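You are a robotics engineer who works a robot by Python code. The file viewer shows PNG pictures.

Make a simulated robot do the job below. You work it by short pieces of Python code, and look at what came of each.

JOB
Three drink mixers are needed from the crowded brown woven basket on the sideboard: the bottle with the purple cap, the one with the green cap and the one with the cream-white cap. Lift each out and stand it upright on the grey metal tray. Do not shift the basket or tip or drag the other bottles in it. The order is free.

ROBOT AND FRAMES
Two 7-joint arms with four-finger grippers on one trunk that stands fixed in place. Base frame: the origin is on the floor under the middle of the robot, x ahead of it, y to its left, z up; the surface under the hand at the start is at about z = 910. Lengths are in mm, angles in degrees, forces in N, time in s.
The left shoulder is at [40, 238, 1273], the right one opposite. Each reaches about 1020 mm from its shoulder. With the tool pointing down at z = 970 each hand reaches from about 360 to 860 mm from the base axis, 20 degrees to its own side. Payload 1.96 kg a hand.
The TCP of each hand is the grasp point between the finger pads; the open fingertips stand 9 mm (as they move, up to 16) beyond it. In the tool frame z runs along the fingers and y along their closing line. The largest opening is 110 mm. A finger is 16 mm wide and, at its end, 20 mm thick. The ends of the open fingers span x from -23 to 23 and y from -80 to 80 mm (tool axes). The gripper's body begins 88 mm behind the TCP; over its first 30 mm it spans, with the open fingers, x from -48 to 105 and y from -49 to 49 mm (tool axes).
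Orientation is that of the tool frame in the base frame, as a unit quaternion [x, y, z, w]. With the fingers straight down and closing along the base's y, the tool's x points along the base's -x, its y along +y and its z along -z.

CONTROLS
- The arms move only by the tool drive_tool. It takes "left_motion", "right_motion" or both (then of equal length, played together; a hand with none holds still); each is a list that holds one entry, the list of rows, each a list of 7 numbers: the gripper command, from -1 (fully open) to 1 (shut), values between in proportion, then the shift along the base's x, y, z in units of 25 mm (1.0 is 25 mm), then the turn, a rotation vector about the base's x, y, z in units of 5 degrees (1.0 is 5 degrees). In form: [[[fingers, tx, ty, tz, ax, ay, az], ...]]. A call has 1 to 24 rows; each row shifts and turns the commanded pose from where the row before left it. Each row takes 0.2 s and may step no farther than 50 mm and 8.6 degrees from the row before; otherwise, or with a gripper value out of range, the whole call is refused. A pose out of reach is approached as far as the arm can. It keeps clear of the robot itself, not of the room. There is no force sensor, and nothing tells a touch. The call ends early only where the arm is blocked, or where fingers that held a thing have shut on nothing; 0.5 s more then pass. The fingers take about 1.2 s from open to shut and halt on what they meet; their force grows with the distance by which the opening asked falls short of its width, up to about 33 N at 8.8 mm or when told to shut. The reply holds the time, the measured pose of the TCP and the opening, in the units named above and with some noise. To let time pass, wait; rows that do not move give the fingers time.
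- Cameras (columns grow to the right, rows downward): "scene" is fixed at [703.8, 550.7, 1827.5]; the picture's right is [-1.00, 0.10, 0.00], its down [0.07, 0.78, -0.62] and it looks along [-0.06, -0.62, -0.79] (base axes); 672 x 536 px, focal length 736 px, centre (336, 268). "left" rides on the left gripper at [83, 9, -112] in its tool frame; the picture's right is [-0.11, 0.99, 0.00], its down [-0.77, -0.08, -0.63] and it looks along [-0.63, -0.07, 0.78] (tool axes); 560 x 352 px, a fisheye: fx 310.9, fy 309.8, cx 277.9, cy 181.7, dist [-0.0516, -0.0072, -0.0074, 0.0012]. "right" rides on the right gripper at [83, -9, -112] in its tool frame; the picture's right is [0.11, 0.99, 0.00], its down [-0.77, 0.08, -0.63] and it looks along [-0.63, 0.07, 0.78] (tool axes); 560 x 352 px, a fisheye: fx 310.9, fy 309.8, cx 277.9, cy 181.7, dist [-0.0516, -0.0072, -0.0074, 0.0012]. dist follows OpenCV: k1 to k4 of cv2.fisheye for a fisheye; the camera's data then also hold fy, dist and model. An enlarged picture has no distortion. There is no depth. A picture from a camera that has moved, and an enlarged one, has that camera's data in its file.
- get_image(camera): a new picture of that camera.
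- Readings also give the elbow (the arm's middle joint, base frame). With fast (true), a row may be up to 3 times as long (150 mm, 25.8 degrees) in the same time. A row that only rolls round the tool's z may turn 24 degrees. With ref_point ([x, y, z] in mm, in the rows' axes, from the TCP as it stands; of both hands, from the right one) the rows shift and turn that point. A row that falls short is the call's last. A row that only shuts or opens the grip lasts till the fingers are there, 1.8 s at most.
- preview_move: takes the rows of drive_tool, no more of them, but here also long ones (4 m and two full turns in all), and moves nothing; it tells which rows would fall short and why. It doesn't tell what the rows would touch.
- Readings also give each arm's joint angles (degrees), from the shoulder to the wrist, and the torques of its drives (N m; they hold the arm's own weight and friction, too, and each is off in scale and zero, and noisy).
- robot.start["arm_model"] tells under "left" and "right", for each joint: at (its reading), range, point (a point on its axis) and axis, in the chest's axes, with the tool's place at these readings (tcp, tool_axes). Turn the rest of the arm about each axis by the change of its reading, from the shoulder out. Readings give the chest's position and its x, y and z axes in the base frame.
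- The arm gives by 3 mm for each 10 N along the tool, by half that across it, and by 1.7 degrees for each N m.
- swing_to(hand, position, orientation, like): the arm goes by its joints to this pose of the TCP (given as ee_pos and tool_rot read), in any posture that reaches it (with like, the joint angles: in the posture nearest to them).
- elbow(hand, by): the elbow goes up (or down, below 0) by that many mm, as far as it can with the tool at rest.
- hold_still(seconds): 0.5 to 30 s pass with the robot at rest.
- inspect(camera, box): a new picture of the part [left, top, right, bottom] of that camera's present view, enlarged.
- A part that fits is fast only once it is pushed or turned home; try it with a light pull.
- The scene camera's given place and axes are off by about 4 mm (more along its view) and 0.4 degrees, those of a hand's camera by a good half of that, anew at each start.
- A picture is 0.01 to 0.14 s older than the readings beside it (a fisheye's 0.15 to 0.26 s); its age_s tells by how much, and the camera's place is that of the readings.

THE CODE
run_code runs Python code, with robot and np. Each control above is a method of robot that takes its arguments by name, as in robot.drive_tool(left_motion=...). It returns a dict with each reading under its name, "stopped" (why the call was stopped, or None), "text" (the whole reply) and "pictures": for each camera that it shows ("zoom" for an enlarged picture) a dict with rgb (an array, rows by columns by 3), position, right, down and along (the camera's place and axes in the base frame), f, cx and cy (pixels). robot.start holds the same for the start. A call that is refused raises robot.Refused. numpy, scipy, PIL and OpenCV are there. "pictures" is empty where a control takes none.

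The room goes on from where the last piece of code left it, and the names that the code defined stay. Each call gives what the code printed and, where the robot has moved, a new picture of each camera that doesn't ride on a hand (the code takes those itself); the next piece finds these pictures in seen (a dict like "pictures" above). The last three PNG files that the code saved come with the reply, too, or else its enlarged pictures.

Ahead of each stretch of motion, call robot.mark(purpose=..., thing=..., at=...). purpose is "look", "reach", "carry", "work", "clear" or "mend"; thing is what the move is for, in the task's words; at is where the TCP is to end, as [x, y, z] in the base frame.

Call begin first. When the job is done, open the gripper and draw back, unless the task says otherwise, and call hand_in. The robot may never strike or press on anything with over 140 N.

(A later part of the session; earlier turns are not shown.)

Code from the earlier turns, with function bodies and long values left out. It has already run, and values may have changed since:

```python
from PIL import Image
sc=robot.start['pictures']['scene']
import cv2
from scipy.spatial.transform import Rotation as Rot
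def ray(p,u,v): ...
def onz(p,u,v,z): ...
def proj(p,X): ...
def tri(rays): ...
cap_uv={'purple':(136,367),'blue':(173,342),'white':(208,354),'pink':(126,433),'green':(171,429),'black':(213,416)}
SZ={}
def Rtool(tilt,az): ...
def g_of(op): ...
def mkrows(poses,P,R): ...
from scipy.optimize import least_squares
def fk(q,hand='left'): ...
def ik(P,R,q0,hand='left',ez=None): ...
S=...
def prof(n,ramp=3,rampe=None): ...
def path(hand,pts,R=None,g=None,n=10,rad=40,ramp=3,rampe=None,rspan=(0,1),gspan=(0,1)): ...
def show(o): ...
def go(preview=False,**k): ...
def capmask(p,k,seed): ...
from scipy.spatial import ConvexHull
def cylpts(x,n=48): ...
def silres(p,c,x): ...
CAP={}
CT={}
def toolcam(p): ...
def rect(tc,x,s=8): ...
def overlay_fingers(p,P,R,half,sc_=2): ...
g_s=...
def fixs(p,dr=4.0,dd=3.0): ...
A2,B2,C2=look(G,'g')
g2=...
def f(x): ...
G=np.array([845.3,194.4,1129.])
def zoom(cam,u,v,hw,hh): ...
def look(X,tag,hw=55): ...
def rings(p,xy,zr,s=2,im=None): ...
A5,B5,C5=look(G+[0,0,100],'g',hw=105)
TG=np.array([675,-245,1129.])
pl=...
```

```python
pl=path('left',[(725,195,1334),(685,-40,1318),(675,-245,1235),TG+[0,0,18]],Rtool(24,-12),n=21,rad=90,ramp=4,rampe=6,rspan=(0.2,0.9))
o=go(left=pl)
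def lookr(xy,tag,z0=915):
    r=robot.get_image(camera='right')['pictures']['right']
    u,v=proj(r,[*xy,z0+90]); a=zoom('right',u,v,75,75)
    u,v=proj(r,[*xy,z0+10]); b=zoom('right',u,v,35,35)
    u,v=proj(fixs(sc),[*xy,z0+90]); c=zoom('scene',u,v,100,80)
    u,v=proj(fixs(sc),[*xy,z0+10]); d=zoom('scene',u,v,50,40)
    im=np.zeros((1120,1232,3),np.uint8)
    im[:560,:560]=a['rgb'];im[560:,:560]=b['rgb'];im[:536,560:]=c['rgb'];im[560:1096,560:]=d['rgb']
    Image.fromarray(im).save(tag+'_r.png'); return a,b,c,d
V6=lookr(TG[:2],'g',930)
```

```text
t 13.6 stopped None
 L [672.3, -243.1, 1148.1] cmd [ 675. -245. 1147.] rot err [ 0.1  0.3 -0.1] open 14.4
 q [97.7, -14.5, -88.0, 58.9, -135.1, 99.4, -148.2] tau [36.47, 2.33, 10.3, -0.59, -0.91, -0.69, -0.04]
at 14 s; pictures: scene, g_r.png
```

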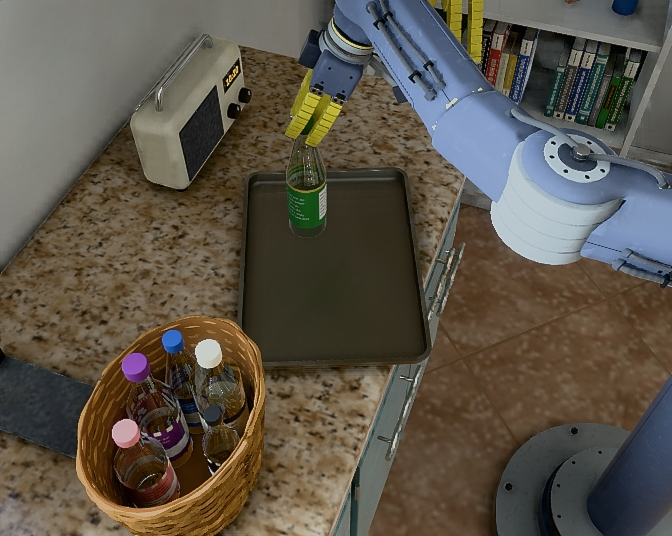

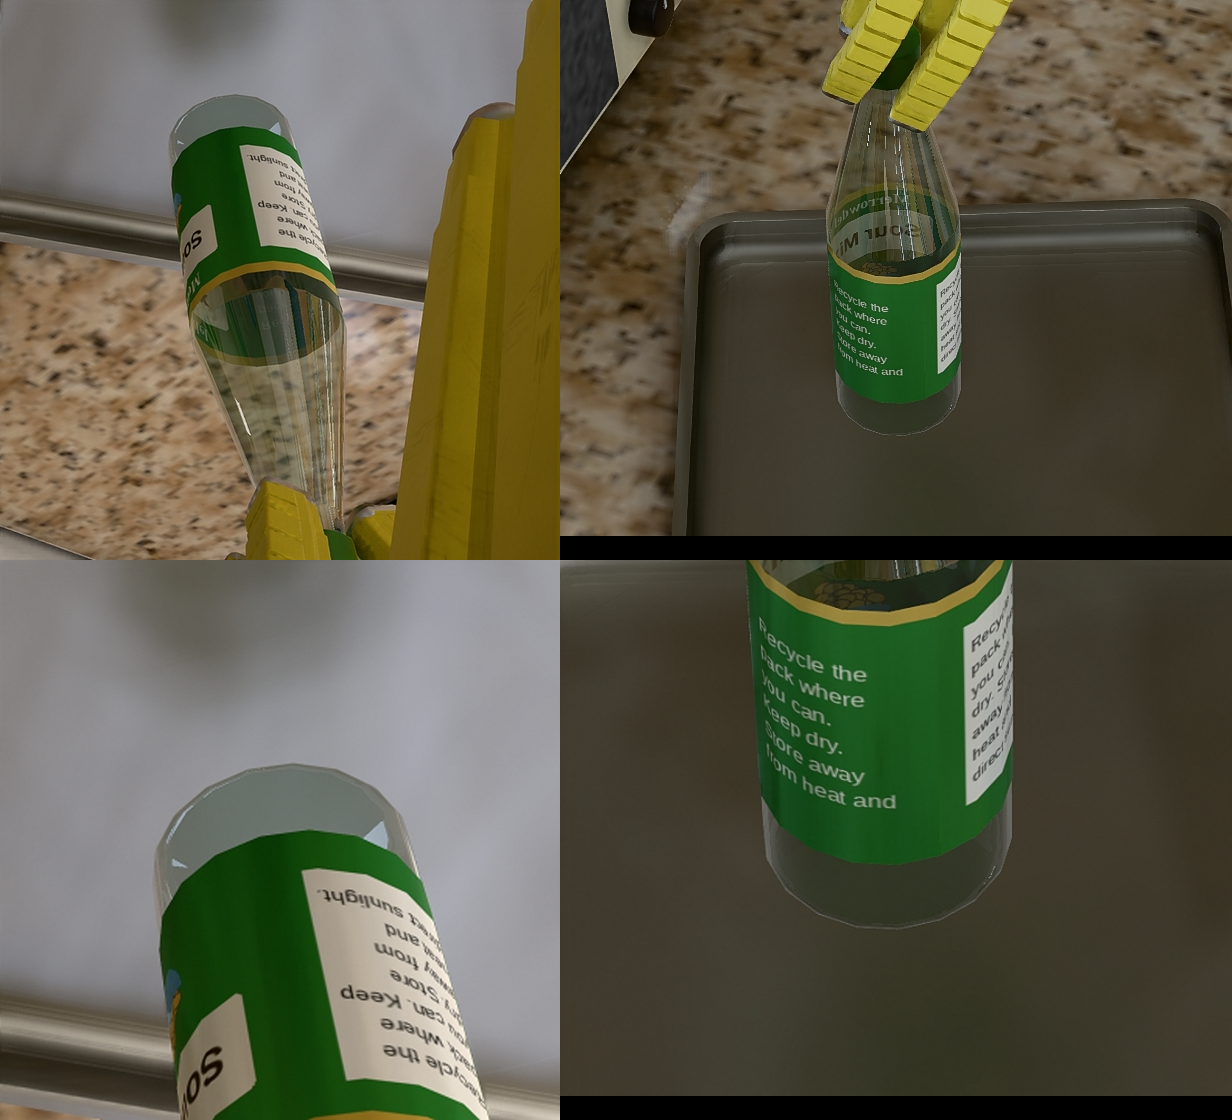

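```python
b_r=np.array([(155,890),(154,862),(160,838),(188,800),(232,774),(291,763),(340,770),(375,786),(400,812),(412,850),(440,930),(470,1015),(162,1000),(166,1080)],float)-(0,560)
b_s=np.array([(748,600),(757,730),(766,855),(785,890),(820,916),(865,928),(915,927),(960,912),(995,880),(1010,840),(1012,720),(1013,600)],float)-(560,560)
def bottle_res(views,x):
    out=[]
    a=np.linspace(0,2*np.pi,48,endpoint=False); c=np.c_[np.cos(a),np.sin(a),0*a]
    pts=np.vstack([x[:3]+x[3]*c,x[:3]+[x[4],x[5],120]+x[3]*c])
    for p,ct in views:
        H=ConvexHull(proj(p,pts)).equations
        out.append((ct@H[:,:2].T+H[:,2]).max(1)*((x[:3]-p['position'])@p['along'])/p['f'])
    return np.concatenate(out)
for fx in (lambda p:p,fixs):
    s=least_squares(lambda x:bottle_res([(V6[1],b_r),(fx(V6[3]),b_s)],x),[675,-245,935,30,0,0]);print(s.x,np.std(s.fun))
# counter height by texture matching
def ortho(p,c,z,h=45):
    xs=np.arange(-h,h,0.5);X,Y=np.meshgrid(c[0]+xs,c[1]+xs)
    uv=proj(p,np.c_[X.ravel(),Y.ravel(),np.full(X.size,z)]).reshape(*X.shape,2).astype(np.float32)-0.5
    return cv2.remap(cv2.cvtColor(p['rgb'],cv2.COLOR_RGB2GRAY),uv[...,0],uv[...,1],cv2.INTER_LINEAR)
Rr=robot.get_image(camera='right')['pictures']['right']
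for c in [(640,-440),(850,-330),(860,-100)]:
    pr_=zoom('right',*proj(Rr,[*c,910]),50,50); 
    for nm,ps in (('raw',sc),('fix',fixs(sc))):
        A=ortho(pr_,c,910);B=ortho(ps,c,910,30)
        m=cv2.matchTemplate(A,B,cv2.TM_CCOEFF_NORMED);_,mx,_,loc=cv2.minMaxLoc(m)
        d=np.array(loc)*0.5-15
        Xa=np.array([c[0]+d[0],c[1]+d[1],910]);Xb=np.array([*c,910])
        un=lambda v:v/np.linalg.norm(v)
        print(c,nm,round(mx,2),d,tri([(pr_['position'],un(Xa-pr_['position'])),(ps['position'],un(Xb-ps['position']))]))
```

```text
[ 676.7 -241.4  942.6   30.5   -7.8   -9.2] 1.937407839557648
[ 678.2 -242.6  943.9   30.6   -2.8   -3.4] 0.8231084208326673
(640, -440) raw 0.94 [ 5.  -3.5] (array([ 641.6, -441.8,  911. ]), [np.float64(2.56858368953775), np.float64(2.5685836895377263)])
(640, -440) fix 0.95 [1.  1.5] (array([ 640.1, -438.4,  911.5]), [np.float64(0.0726104214574068), np.float64(0.0726104214574747)])
(850, -330) raw 0.97 [10.  -3.5] (array([ 852.1, -332. ,  912.4]), [np.float64(3.7502411873759223), np.float64(3.750241187376069)])
(850, -330) fix 0.96 [6.  1.5] (array([ 850.3, -328.4,  913.2]), [np.float64(1.2730020843736927), np.float64(1.273002084373755)])
(860, -100) raw 0.17 [-7.5 15. ] (array([853.9, -90.3, 915.8]), [np.float64(6.498346404327754), np.float64(6.498346404327748)])
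(860, -100) fix 0.12 [-7. 15.] (array([854. , -90.4, 915.9]), [np.float64(6.3461681908161856), np.float64(6.346168190816231)])
at 14 s; pictures: 120_zoom.png, 121_zoom.png, 122_zoom.png
```

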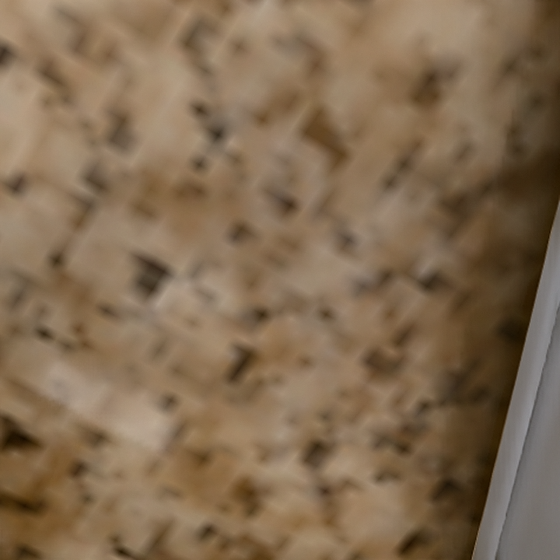

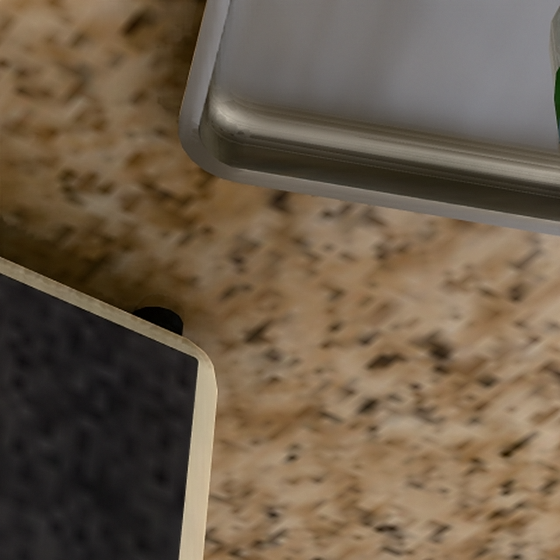

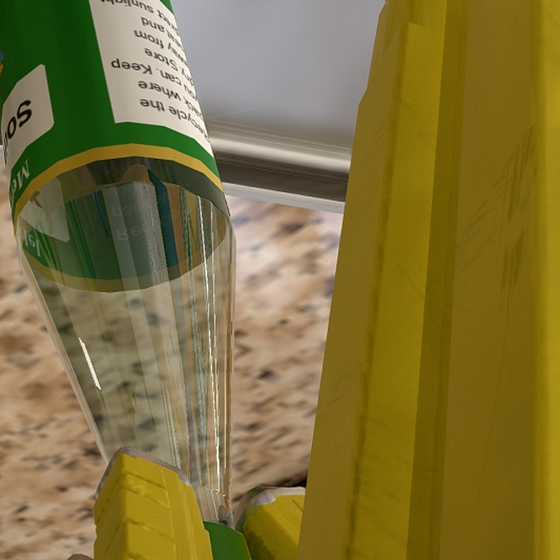

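```python
o=go(left=path('left',[(675,-245,1119.5)],n=5,ramp=1.5,rampe=4))
V7=lookr(TG[:2],'g',930)
B7=robot.inspect(camera='left',box=[180,50,380,250])['pictures']['zoom']
Image.fromarray(np.hstack([B5['rgb'],B7['rgb']])).save('cmp.png')
```

```text
t 14.7 stopped None
 L [676.2, -244.0, 1125.8] cmd [ 675.  -245.  1119.5] rot err [-0.   0.1  0. ] open 15.1
 q [95.9, -14.3, -89.1, 59.6, -135.8, 97.5, -146.5] tau [25.63, 0.47, 5.94, 0.87, 0.46, 0.21, 0.02]
at 15 s; pictures: scene, g_r.png, cmp.png
```

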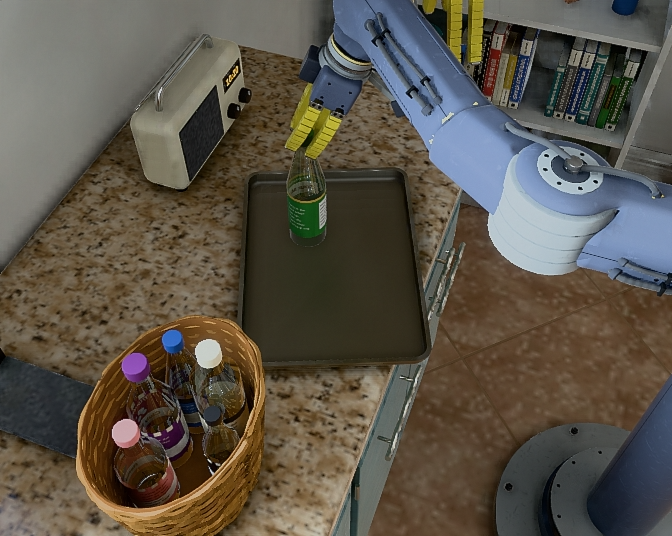

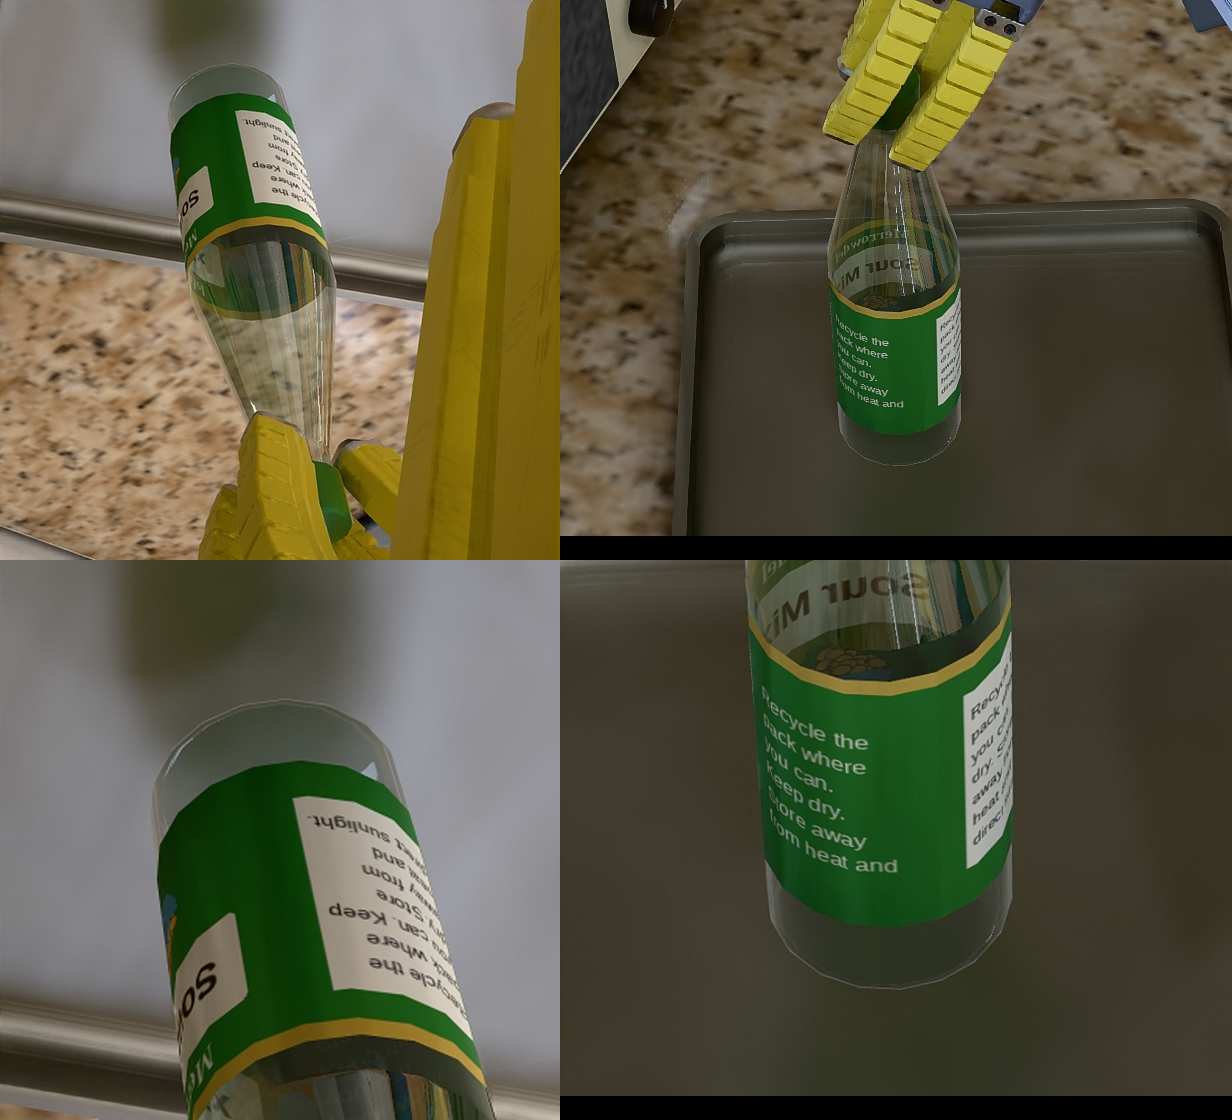

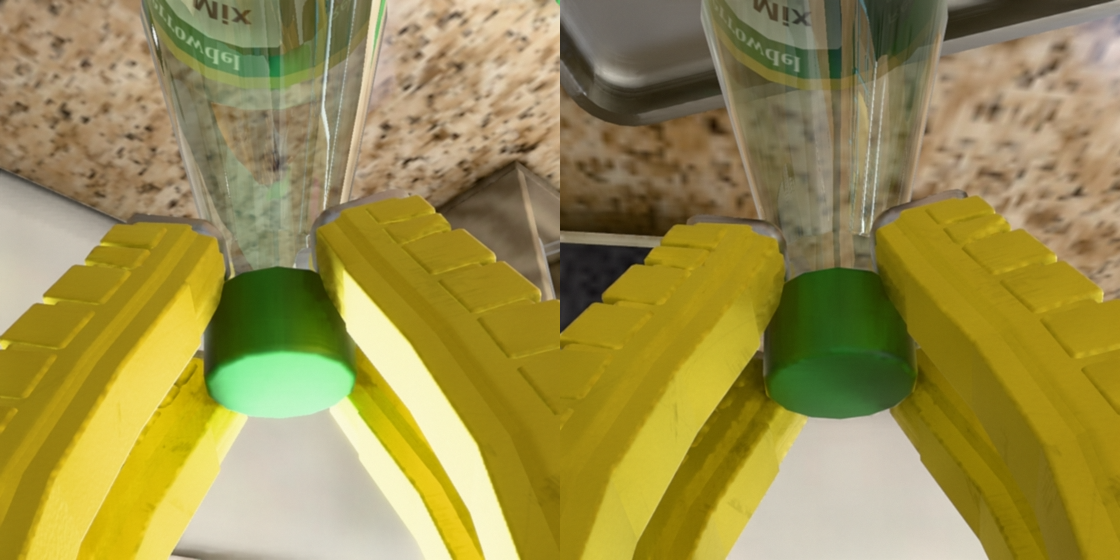

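```python
robot.mark(purpose='clear',thing='bottle with the green cap',at=[650,-238,1195])
R=S['left']['R'];P=np.array([676,-244.5,1124.])
o=go(left=[(P,R,g_of(8)),(P,R,g_of(24)),(P,R,g_of(50))])
V8=lookr(TG[:2],'g',930)
def capshift(ks):
    for k in ks:
        u,v=cap_uv[k]; p=robot.inspect(camera='scene',box=[u-56,v-45,u+56,v+45])['pictures']['zoom']
        A=p['rgb'][130:406,198:474];B=SZ[k]['rgb'][170:366,238:434]
        m=cv2.matchTemplate(A,B,cv2.TM_CCOEFF_NORMED);_,mx,_,loc=cv2.minMaxLoc(m)
        print(k,round(mx,2),(np.array(loc)-40)*800/p['f'],'mm')
capshift(['white','purple','blue','pink','black'])
Wt=np.array([807.1,108.6,1130.3])
for t,az in [(25,0),(27,0),(25,4)]:
    Rw=Rtool(t,az)
    go(preview=True,left=[((650,-238,1195),R,0),(Wt+[-30,0,70],Rw,0),(Wt,Rw,0),(Wt+[0,0,100],Rw,0),(Wt+[0,0,205],Rw,0)])
    print(t,az,ik(Wt+[0,0,200],Rw,np.array([112,10.7,-92,50,-128,108,-165.])))
```

```text
t 16.4 stopped None
 L [676.6, -242.5, 1123.9] cmd [ 676.  -244.5 1124. ] rot err [-0. -0.  0.] open 51.0
 q [95.7, -14.3, -89.2, 59.6, -135.8, 97.2, -146.4] tau [32.91, 1.37, 9.11, 0.15, -0.57, -0.38, -0.01]
white 1.0 [0. 0.] mm
purple 1.0 [0. 0.] mm
blue 1.0 [0. 0.] mm
pink 0.99 [0. 0.] mm
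black 0.98 [0. 0.] mm
every row is in reach
25 0 (array([ 112.4,   13.3,  -92.5,   53.8, -122.9,  104. , -172. ]), np.float64(0.0015542100208231794), array([ 445.5,  306.6, 1439.3]))
every row is in reach
27 0 (array([ 111.2,   14.5,  -89.7,   56.8, -126.6,  103.9, -170.1]), np.float64(0.0004646979105677809), array([ 446.8,  315.5, 1432. ]))
every row is in reach
25 4 (array([ 111.8,   12.5,  -91. ,   53.3, -126.6,  106.6, -169.4]), np.float64(0.0002050776041734259), array([ 447.7,  300.9, 1436.2]))
at 16 s; pictures: scene, g_r.png
```

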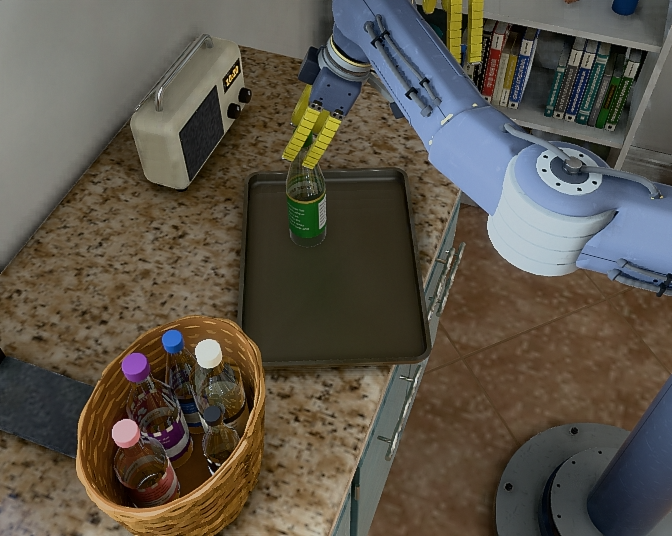

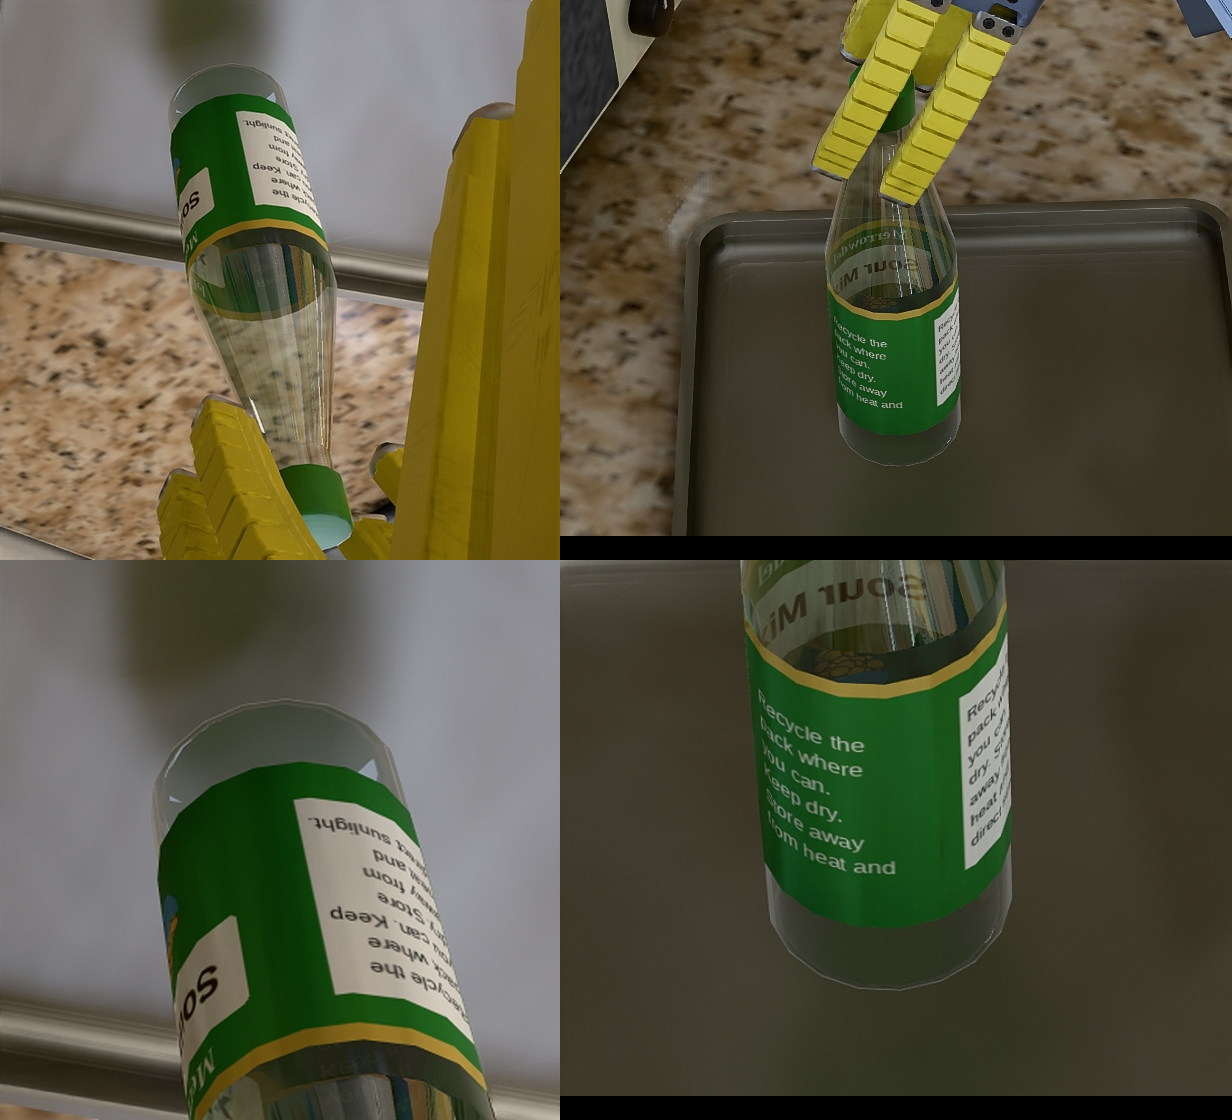

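```python
Rw=Rtool(26,2)
o=go(left=path('left',[(657,-240,1180)],n=3,ramp=2,rampe=1.2))
robot.mark(purpose='reach',thing='bottle with the cream-white cap',at=Wt.tolist())
pl=path('left',[Wt+[-36,-1,88],Wt],Rw,g=g_of(46),n=16,rad=42,ramp=2,rampe=8,rspan=(0,0.7),gspan=(0.3,0.35))
print(np.array([p[0] for p in pl]))
o=go(left=pl)
A9,B9,C9=look(Wt,'w')
```

```text
t 17.4 stopped None
 L [656.3, -235.7, 1182.1] cmd [ 657. -240. 1180.] rot err [ 0.1 -0.1  0.1] open 51.0
 q [101.4, -12.6, -88.2, 63.8, -132.8, 101.1, -146.1] tau [32.64, 3.1, 9.32, -1.33, -0.49, -0.32, -0.03]
[[ 661.3 -227.  1181.4]
 [ 671.6 -195.5 1184.9]
 [ 683.8 -158.4 1189. ]
 [ 696.  -121.3 1193.1]
 [ 708.2  -84.2 1197.2]
 [ 720.3  -47.1 1201.3]
 [ 732.5   -9.9 1205.3]
 [ 744.7   27.2 1209.4]
 [ 756.4   62.9 1213.4]
 [ 768.6   92.8 1210.8]
 [ 781.7  106.7 1191.4]
 [ 790.7  108.1 1170.3]
 [ 797.6  108.3 1153.5]
 [ 802.6  108.5 1141.2]
 [ 805.8  108.6 1133.5]
 [ 807.1  108.6 1130.3]]
t 20.9 stopped None
 L [806.2, 110.0, 1128.6] cmd [ 807.1  108.6 1130.3] rot err [-0.2 -0.  -0.2] open 46.9
 q [94.8, 19.5, -89.1, 70.8, -135.5, 93.5, -153.2] tau [36.86, 0.23, 10.1, 0.5, -0.63, -0.5, 0.04]
at 21 s; pictures: scene, w_z.png, w_l.png
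```

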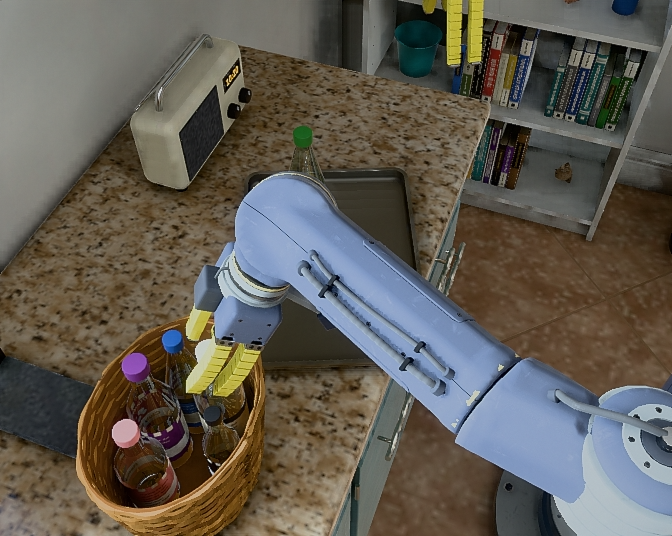

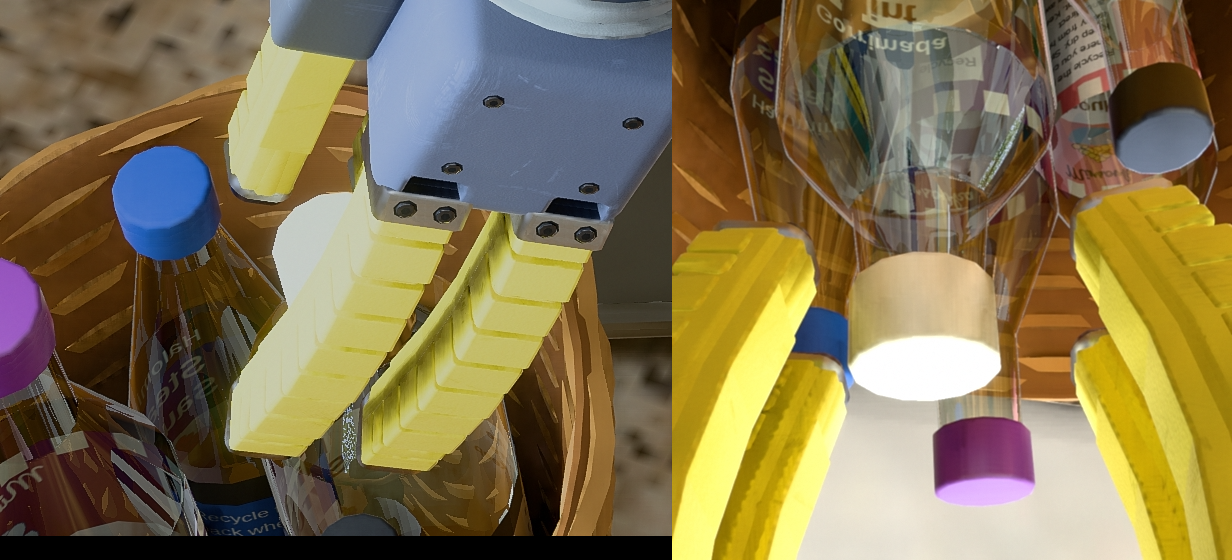

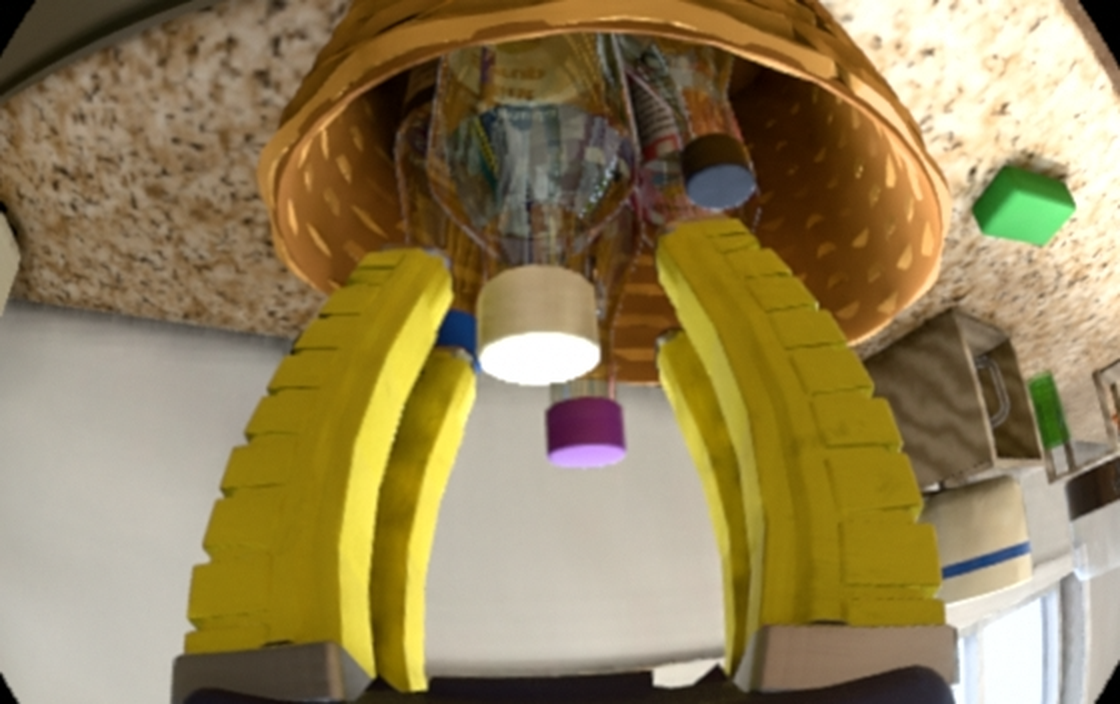

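```python
A9,B9,C9=look(Wt,'w')
Pm=np.array(o['left_ee_pos']);Rm=Rot.from_quat(o['left_tool_rot'])
print(toolcam(B9)['position'])
w2=np.array([(922,252),(888,256),(862,267),(851,286),(850,330),(853,372),(866,389),(893,399),(926,401),(960,397),(988,385),(1000,366),(999,325),(995,285),(982,265),(955,255)],float)-(672,0)
def f(x): return np.r_[silres(B9,w2,x),0.4*silres(fixs(SZ['white']),CT['white'][0][1],x)]
s=least_squares(f,CAP['white']);print('white',s.x,np.std(s.fun), Rm.inv().apply(s.x[:3]-[0,0,7.7]-Pm))
s1=least_squares(lambda x:silres(B9,w2,[*x[:3],13.9,x[3]]),[*CAP['white'][:3],16]);print(s1.x,Rm.inv().apply(s1.x[:3]-[0,0,7.7]-Pm))
def f(x): return np.r_[silres(B2,g2,x),silres(fixs(SZ['green']),g_s,x)]
s2=least_squares(f,CAP['green']);print('green',s2.x,np.std(s2.fun))
im=overlay_fingers(fixs(A9),Pm,Rm,23.5)
for q in proj(fixs(A9),cylpts(s.x))*2: cv2.circle(im,tuple(int(v) for v in q),1,(0,0,0),-1)
Image.fromarray(im).save('ov.png')
```

```text
[  81.7    9.9 -112.9]
white [ 806.7  106.2 1136.6   13.7   16.3] 0.4508991587000254 [-0.5 -3.8 -0.1]
[ 811.8  107.1 1133.5   17.3] [-3.7 -3.1  5. ]
green [ 843.8  195.  1136.5   14.1   15.5] 1.1472076974016052
at 21 s; pictures: w_z.png, w_l.png, ov.png
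```

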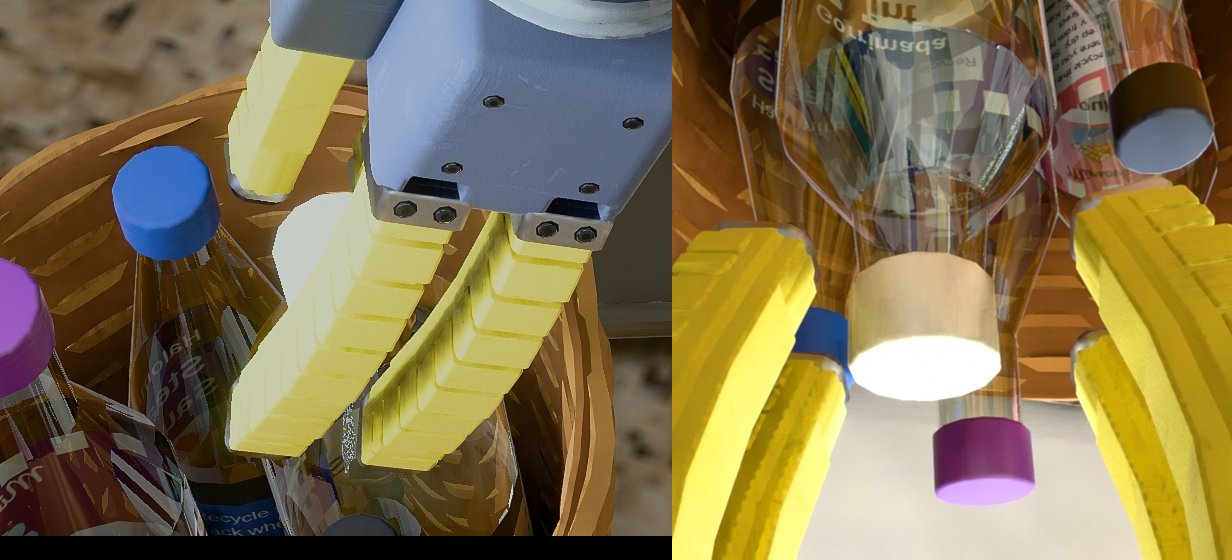

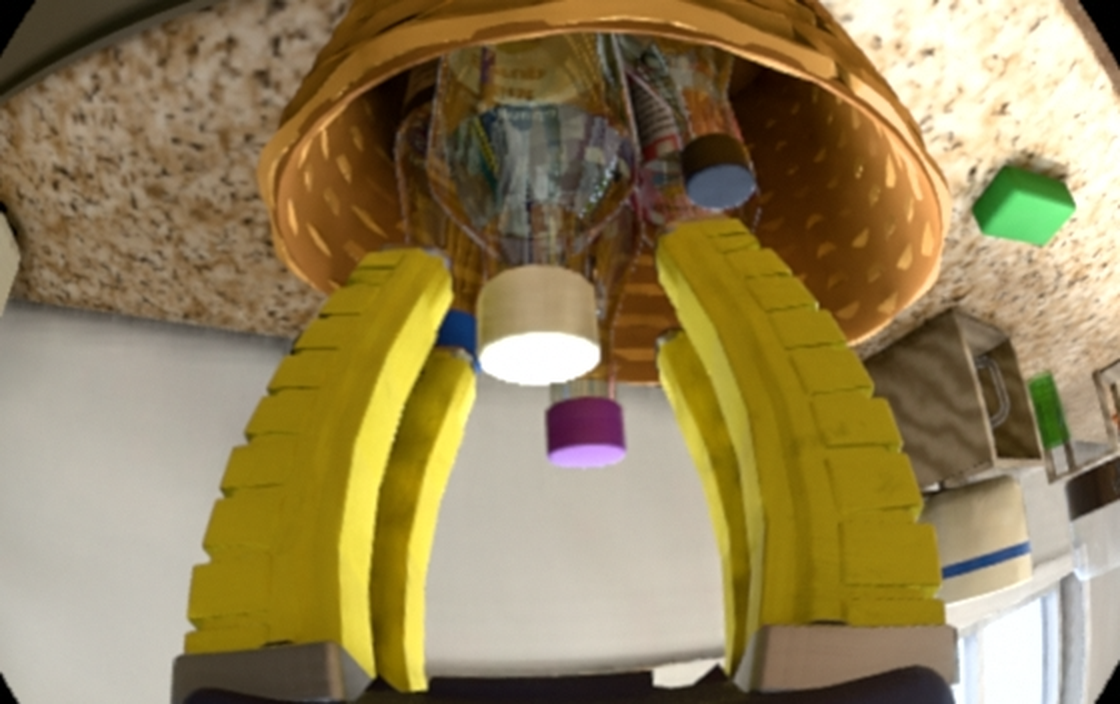

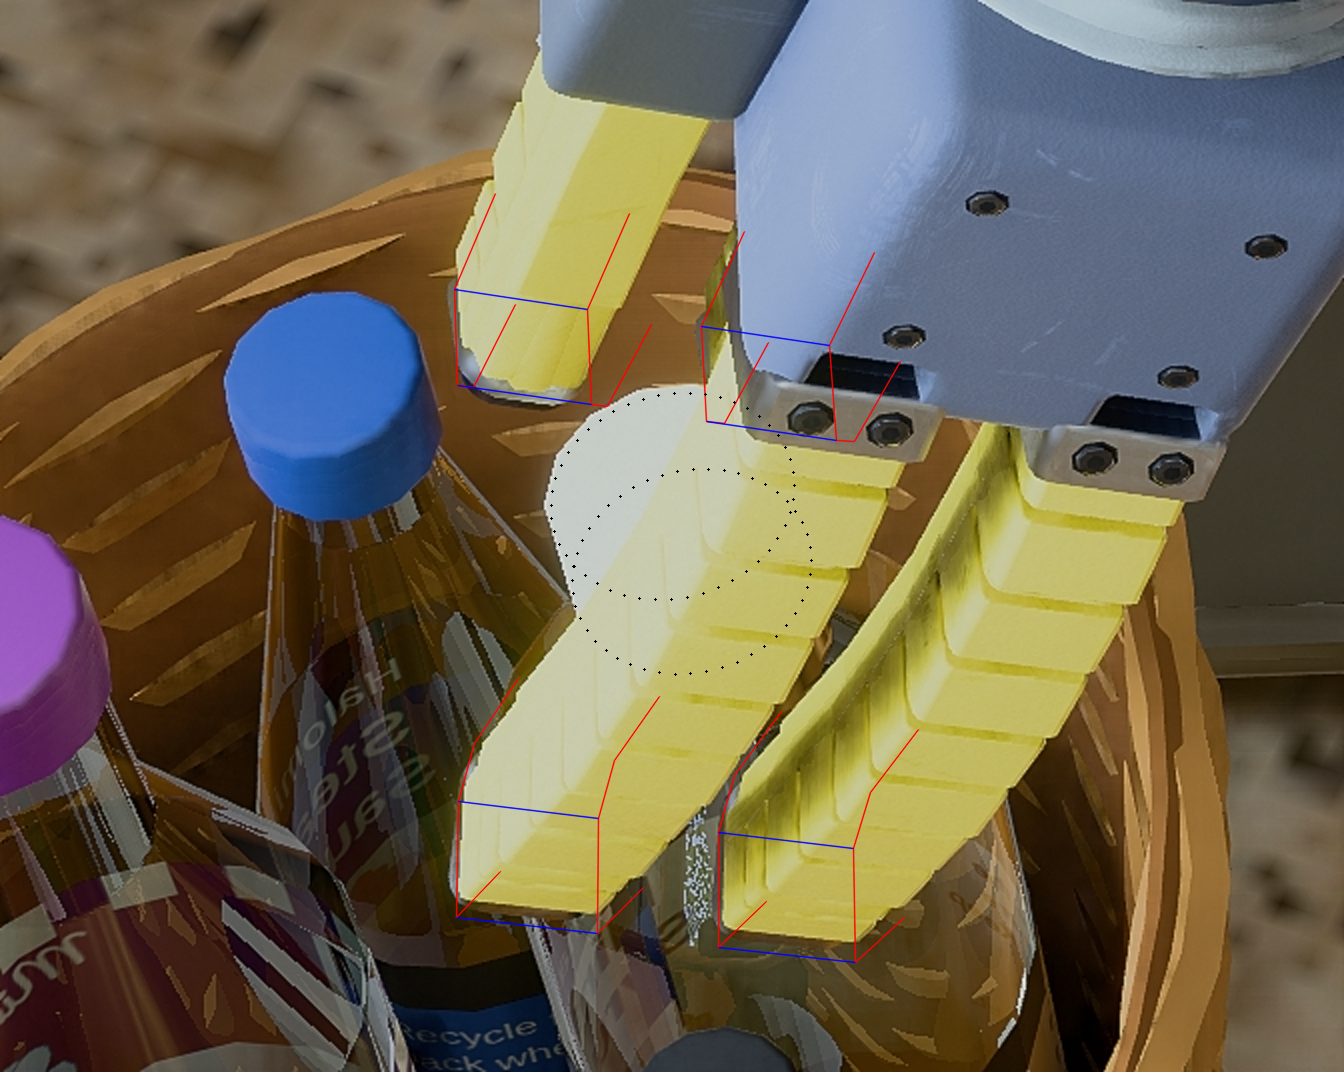

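```python
Wt=Wt+[0.8,-4.8,-2]
o=go(left=[(Wt,Rw,g_of(46)),(Wt,Rw,g_of(34)),(Wt,Rw,1.0)])
A10,B10,C10=look(Wt,'w')
```

```text
t 22.3 stopped None
 L [807.7, 105.3, 1127.7] cmd [ 807.9  103.8 1128.3] rot err [-0.2 -0.  -0.2] open 14.5
 q [94.7, 18.9, -89.2, 70.1, -135.5, 93.4, -153.1] tau [38.02, -0.95, 10.63, -0.11, -0.63, -0.63, -0.03]
at 22 s; pictures: scene, w_z.png, w_l.png
```

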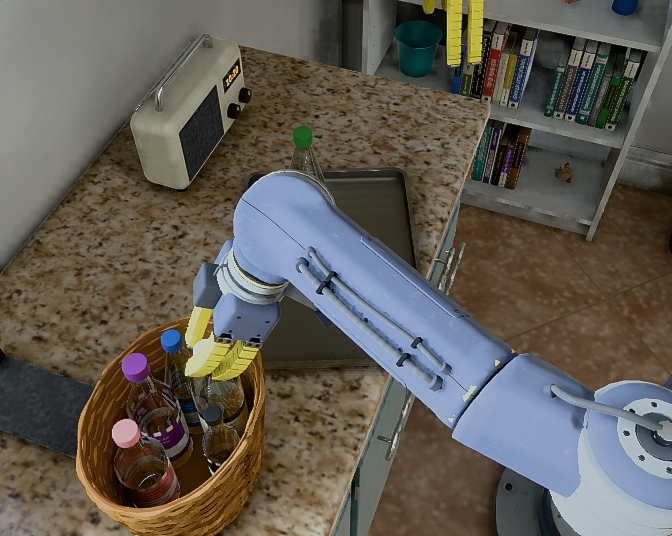

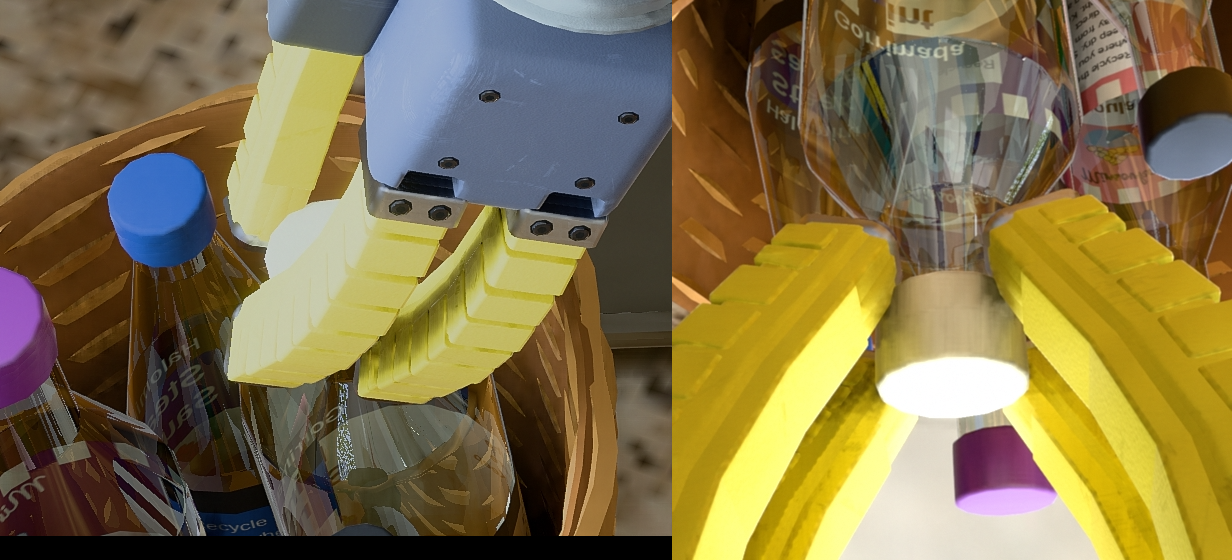

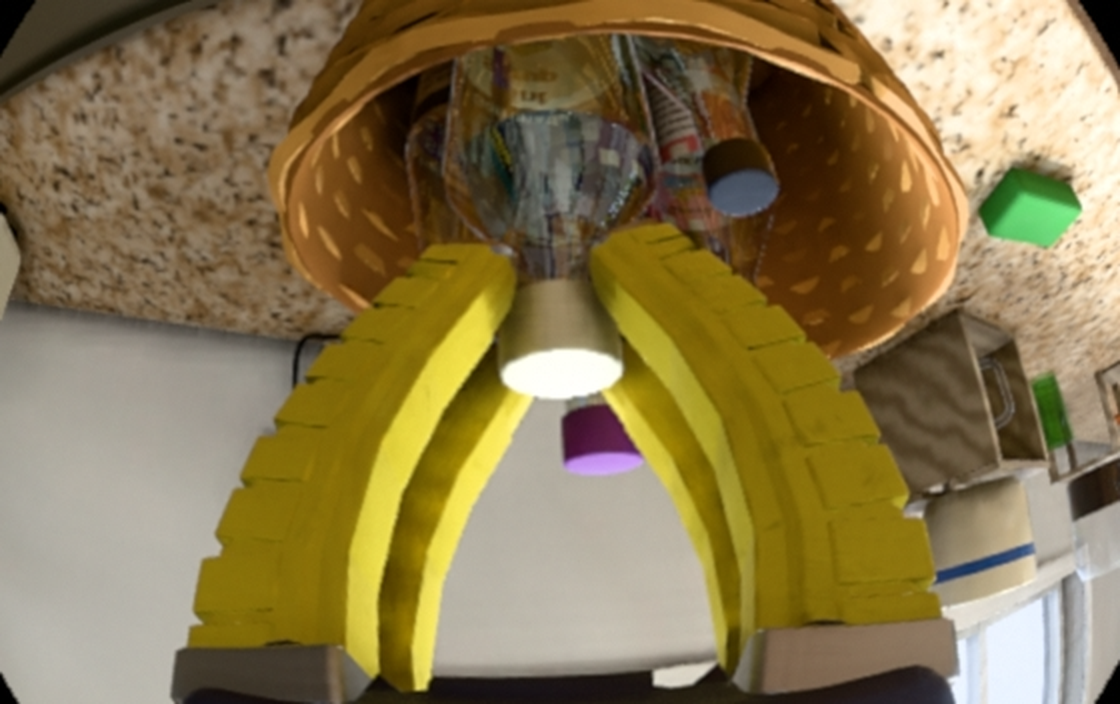

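```python
capshift(['blue','purple'])
TW=np.array([682,-155,Wt[2]-5.5])
robot.mark(purpose='carry',thing='bottle with the cream-white cap',at=TW.tolist())
W2=Wt+[-2.8,0.7,0]
o=go(left=[(W2+[0,0,0.5],Rw,1),(W2+[0,0,6],Rw,1),(W2+[0,0,16],Rw,1),(W2+[0,0,26],Rw,1),(W2+[0,0,32],Rw,1)])
capshift(['blue','purple','pink','black'])
A11,B11,C11=look(Wt,'w',hw=80)
```

```text
blue 0.85 [-1.5 -0.5] mm
purple 0.99 [0. 0.] mm
t 23.7 stopped None
 L [804.1, 104.9, 1160.5] cmd [ 805.1  104.5 1160.3] rot err [-0.2 -0.  -0.2] open 14.0
 q [97.7, 18.7, -89.5, 69.8, -133.8, 95.3, -154.5] tau [41.01, -0.61, 11.66, -0.2, -1.0, -0.84, 0.04]
blue 0.72 [-0.4  0. ] mm
purple 0.99 [0. 0.] mm
pink 0.99 [0. 0.] mm
black 0.35 [0. 0.] mm
at 24 s; pictures: scene, w_z.png, w_l.png
```

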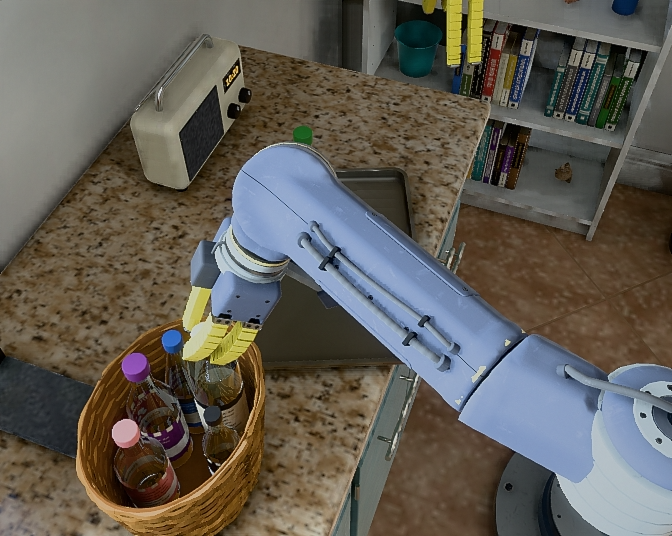

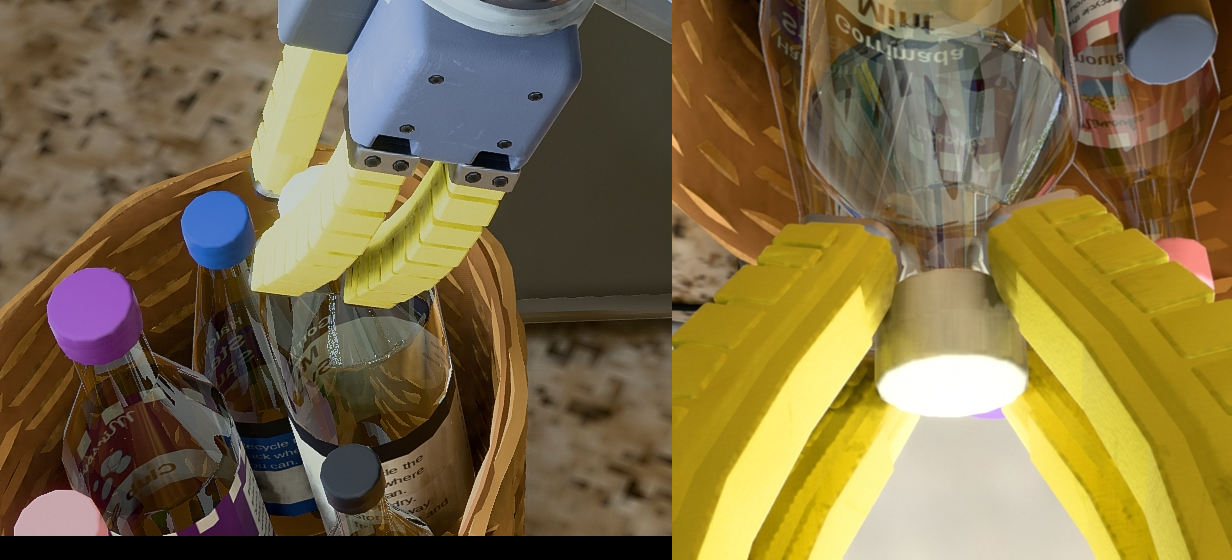

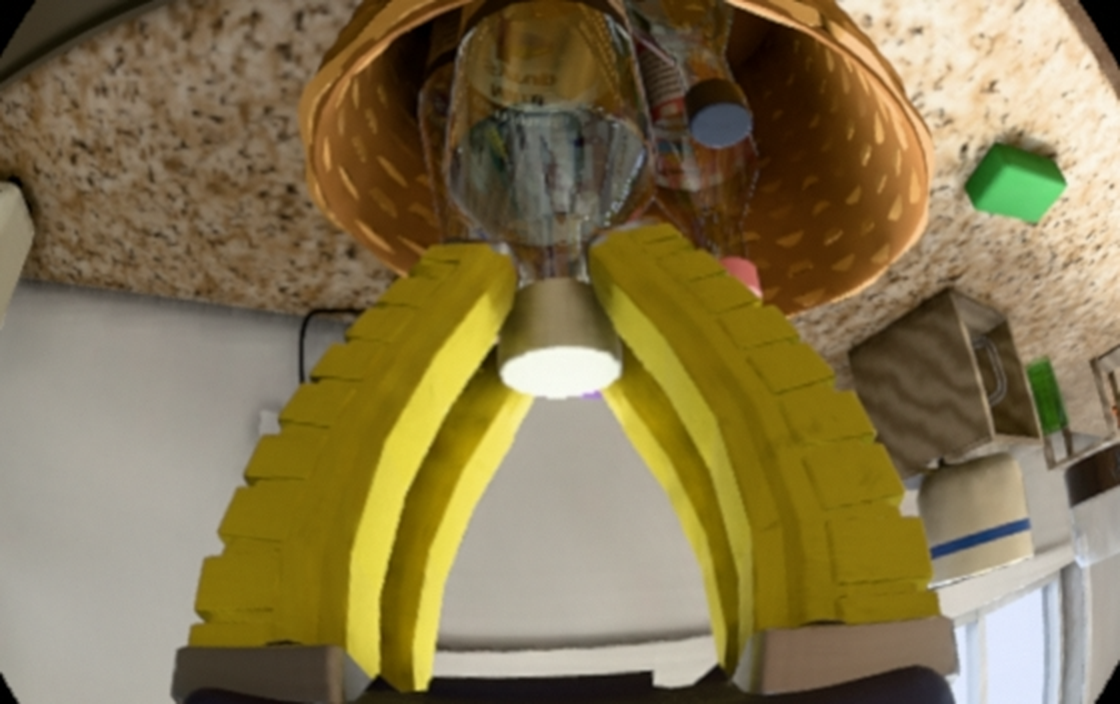

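```python
TW=np.array([683,-153,1123.])
p1=path('left',[(802,105,1342),(702,-15,1328),(683,-153,1235),TW+[0,0,22]],Rtool(25.5,-6),n=21,rad=38,ramp=4,rampe=4,rspan=(0.45,0.9))
Rp=p1[-1][1]
p1+=[(TW+[0,0,11],Rp,1),(TW+[0,0,4],Rp,1),(TW,Rp,1)]
print(np.array([p[0] for p in p1]))
o=go(left=p1)
capshift(['blue','purple','pink','black'])
V12=lookr(TW[:2],'w',920)
```

```text
[[ 805.   104.5 1166. ]
 [ 804.8  104.6 1180. ]
 [ 804.4  104.6 1202.1]
 [ 803.9  104.7 1232.5]
 [ 803.3  104.8 1265.3]
 [ 802.7  104.9 1298.2]
 [ 797.5   99.4 1329.3]
 [ 778.1   76.3 1338.6]
 [ 757.2   51.2 1335.7]
 [ 736.2   26.1 1332.8]
 [ 716.1    0.5 1328.9]
 [ 702.3  -27.1 1318.2]
 [ 696.6  -54.6 1301.3]
 [ 692.8  -81.6 1283.1]
 [ 689.1 -108.7 1264.9]
 [ 685.5 -134.6 1245.2]
 [ 683.3 -150.5 1217. ]
 [ 683.  -153.  1186.9]
 [ 683.  -153.  1164.7]
 [ 683.  -153.  1150.7]
 [ 683.  -153.  1145. ]
 [ 683.  -153.  1134. ]
 [ 683.  -153.  1127. ]
 [ 683.  -153.  1123. ]]
t 28.8 stopped None
 L [682.3, -152.0, 1126.0] cmd [ 683. -153. 1123.] rot err [-0.2 -0.3 -0.3] open 14.0
 q [96.0, -2.4, -89.9, 75.2, -139.4, 100.0, -138.2] tau [32.19, 0.24, 9.38, 0.33, -0.28, -0.11, 0.04]
blue 0.99 [-0.4  0. ] mm
purple 0.98 [0. 0.] mm
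pink 0.99 [0. 0.] mm
black 0.33 [0. 0.] mm
at 29 s; pictures: scene, w_r.png
```

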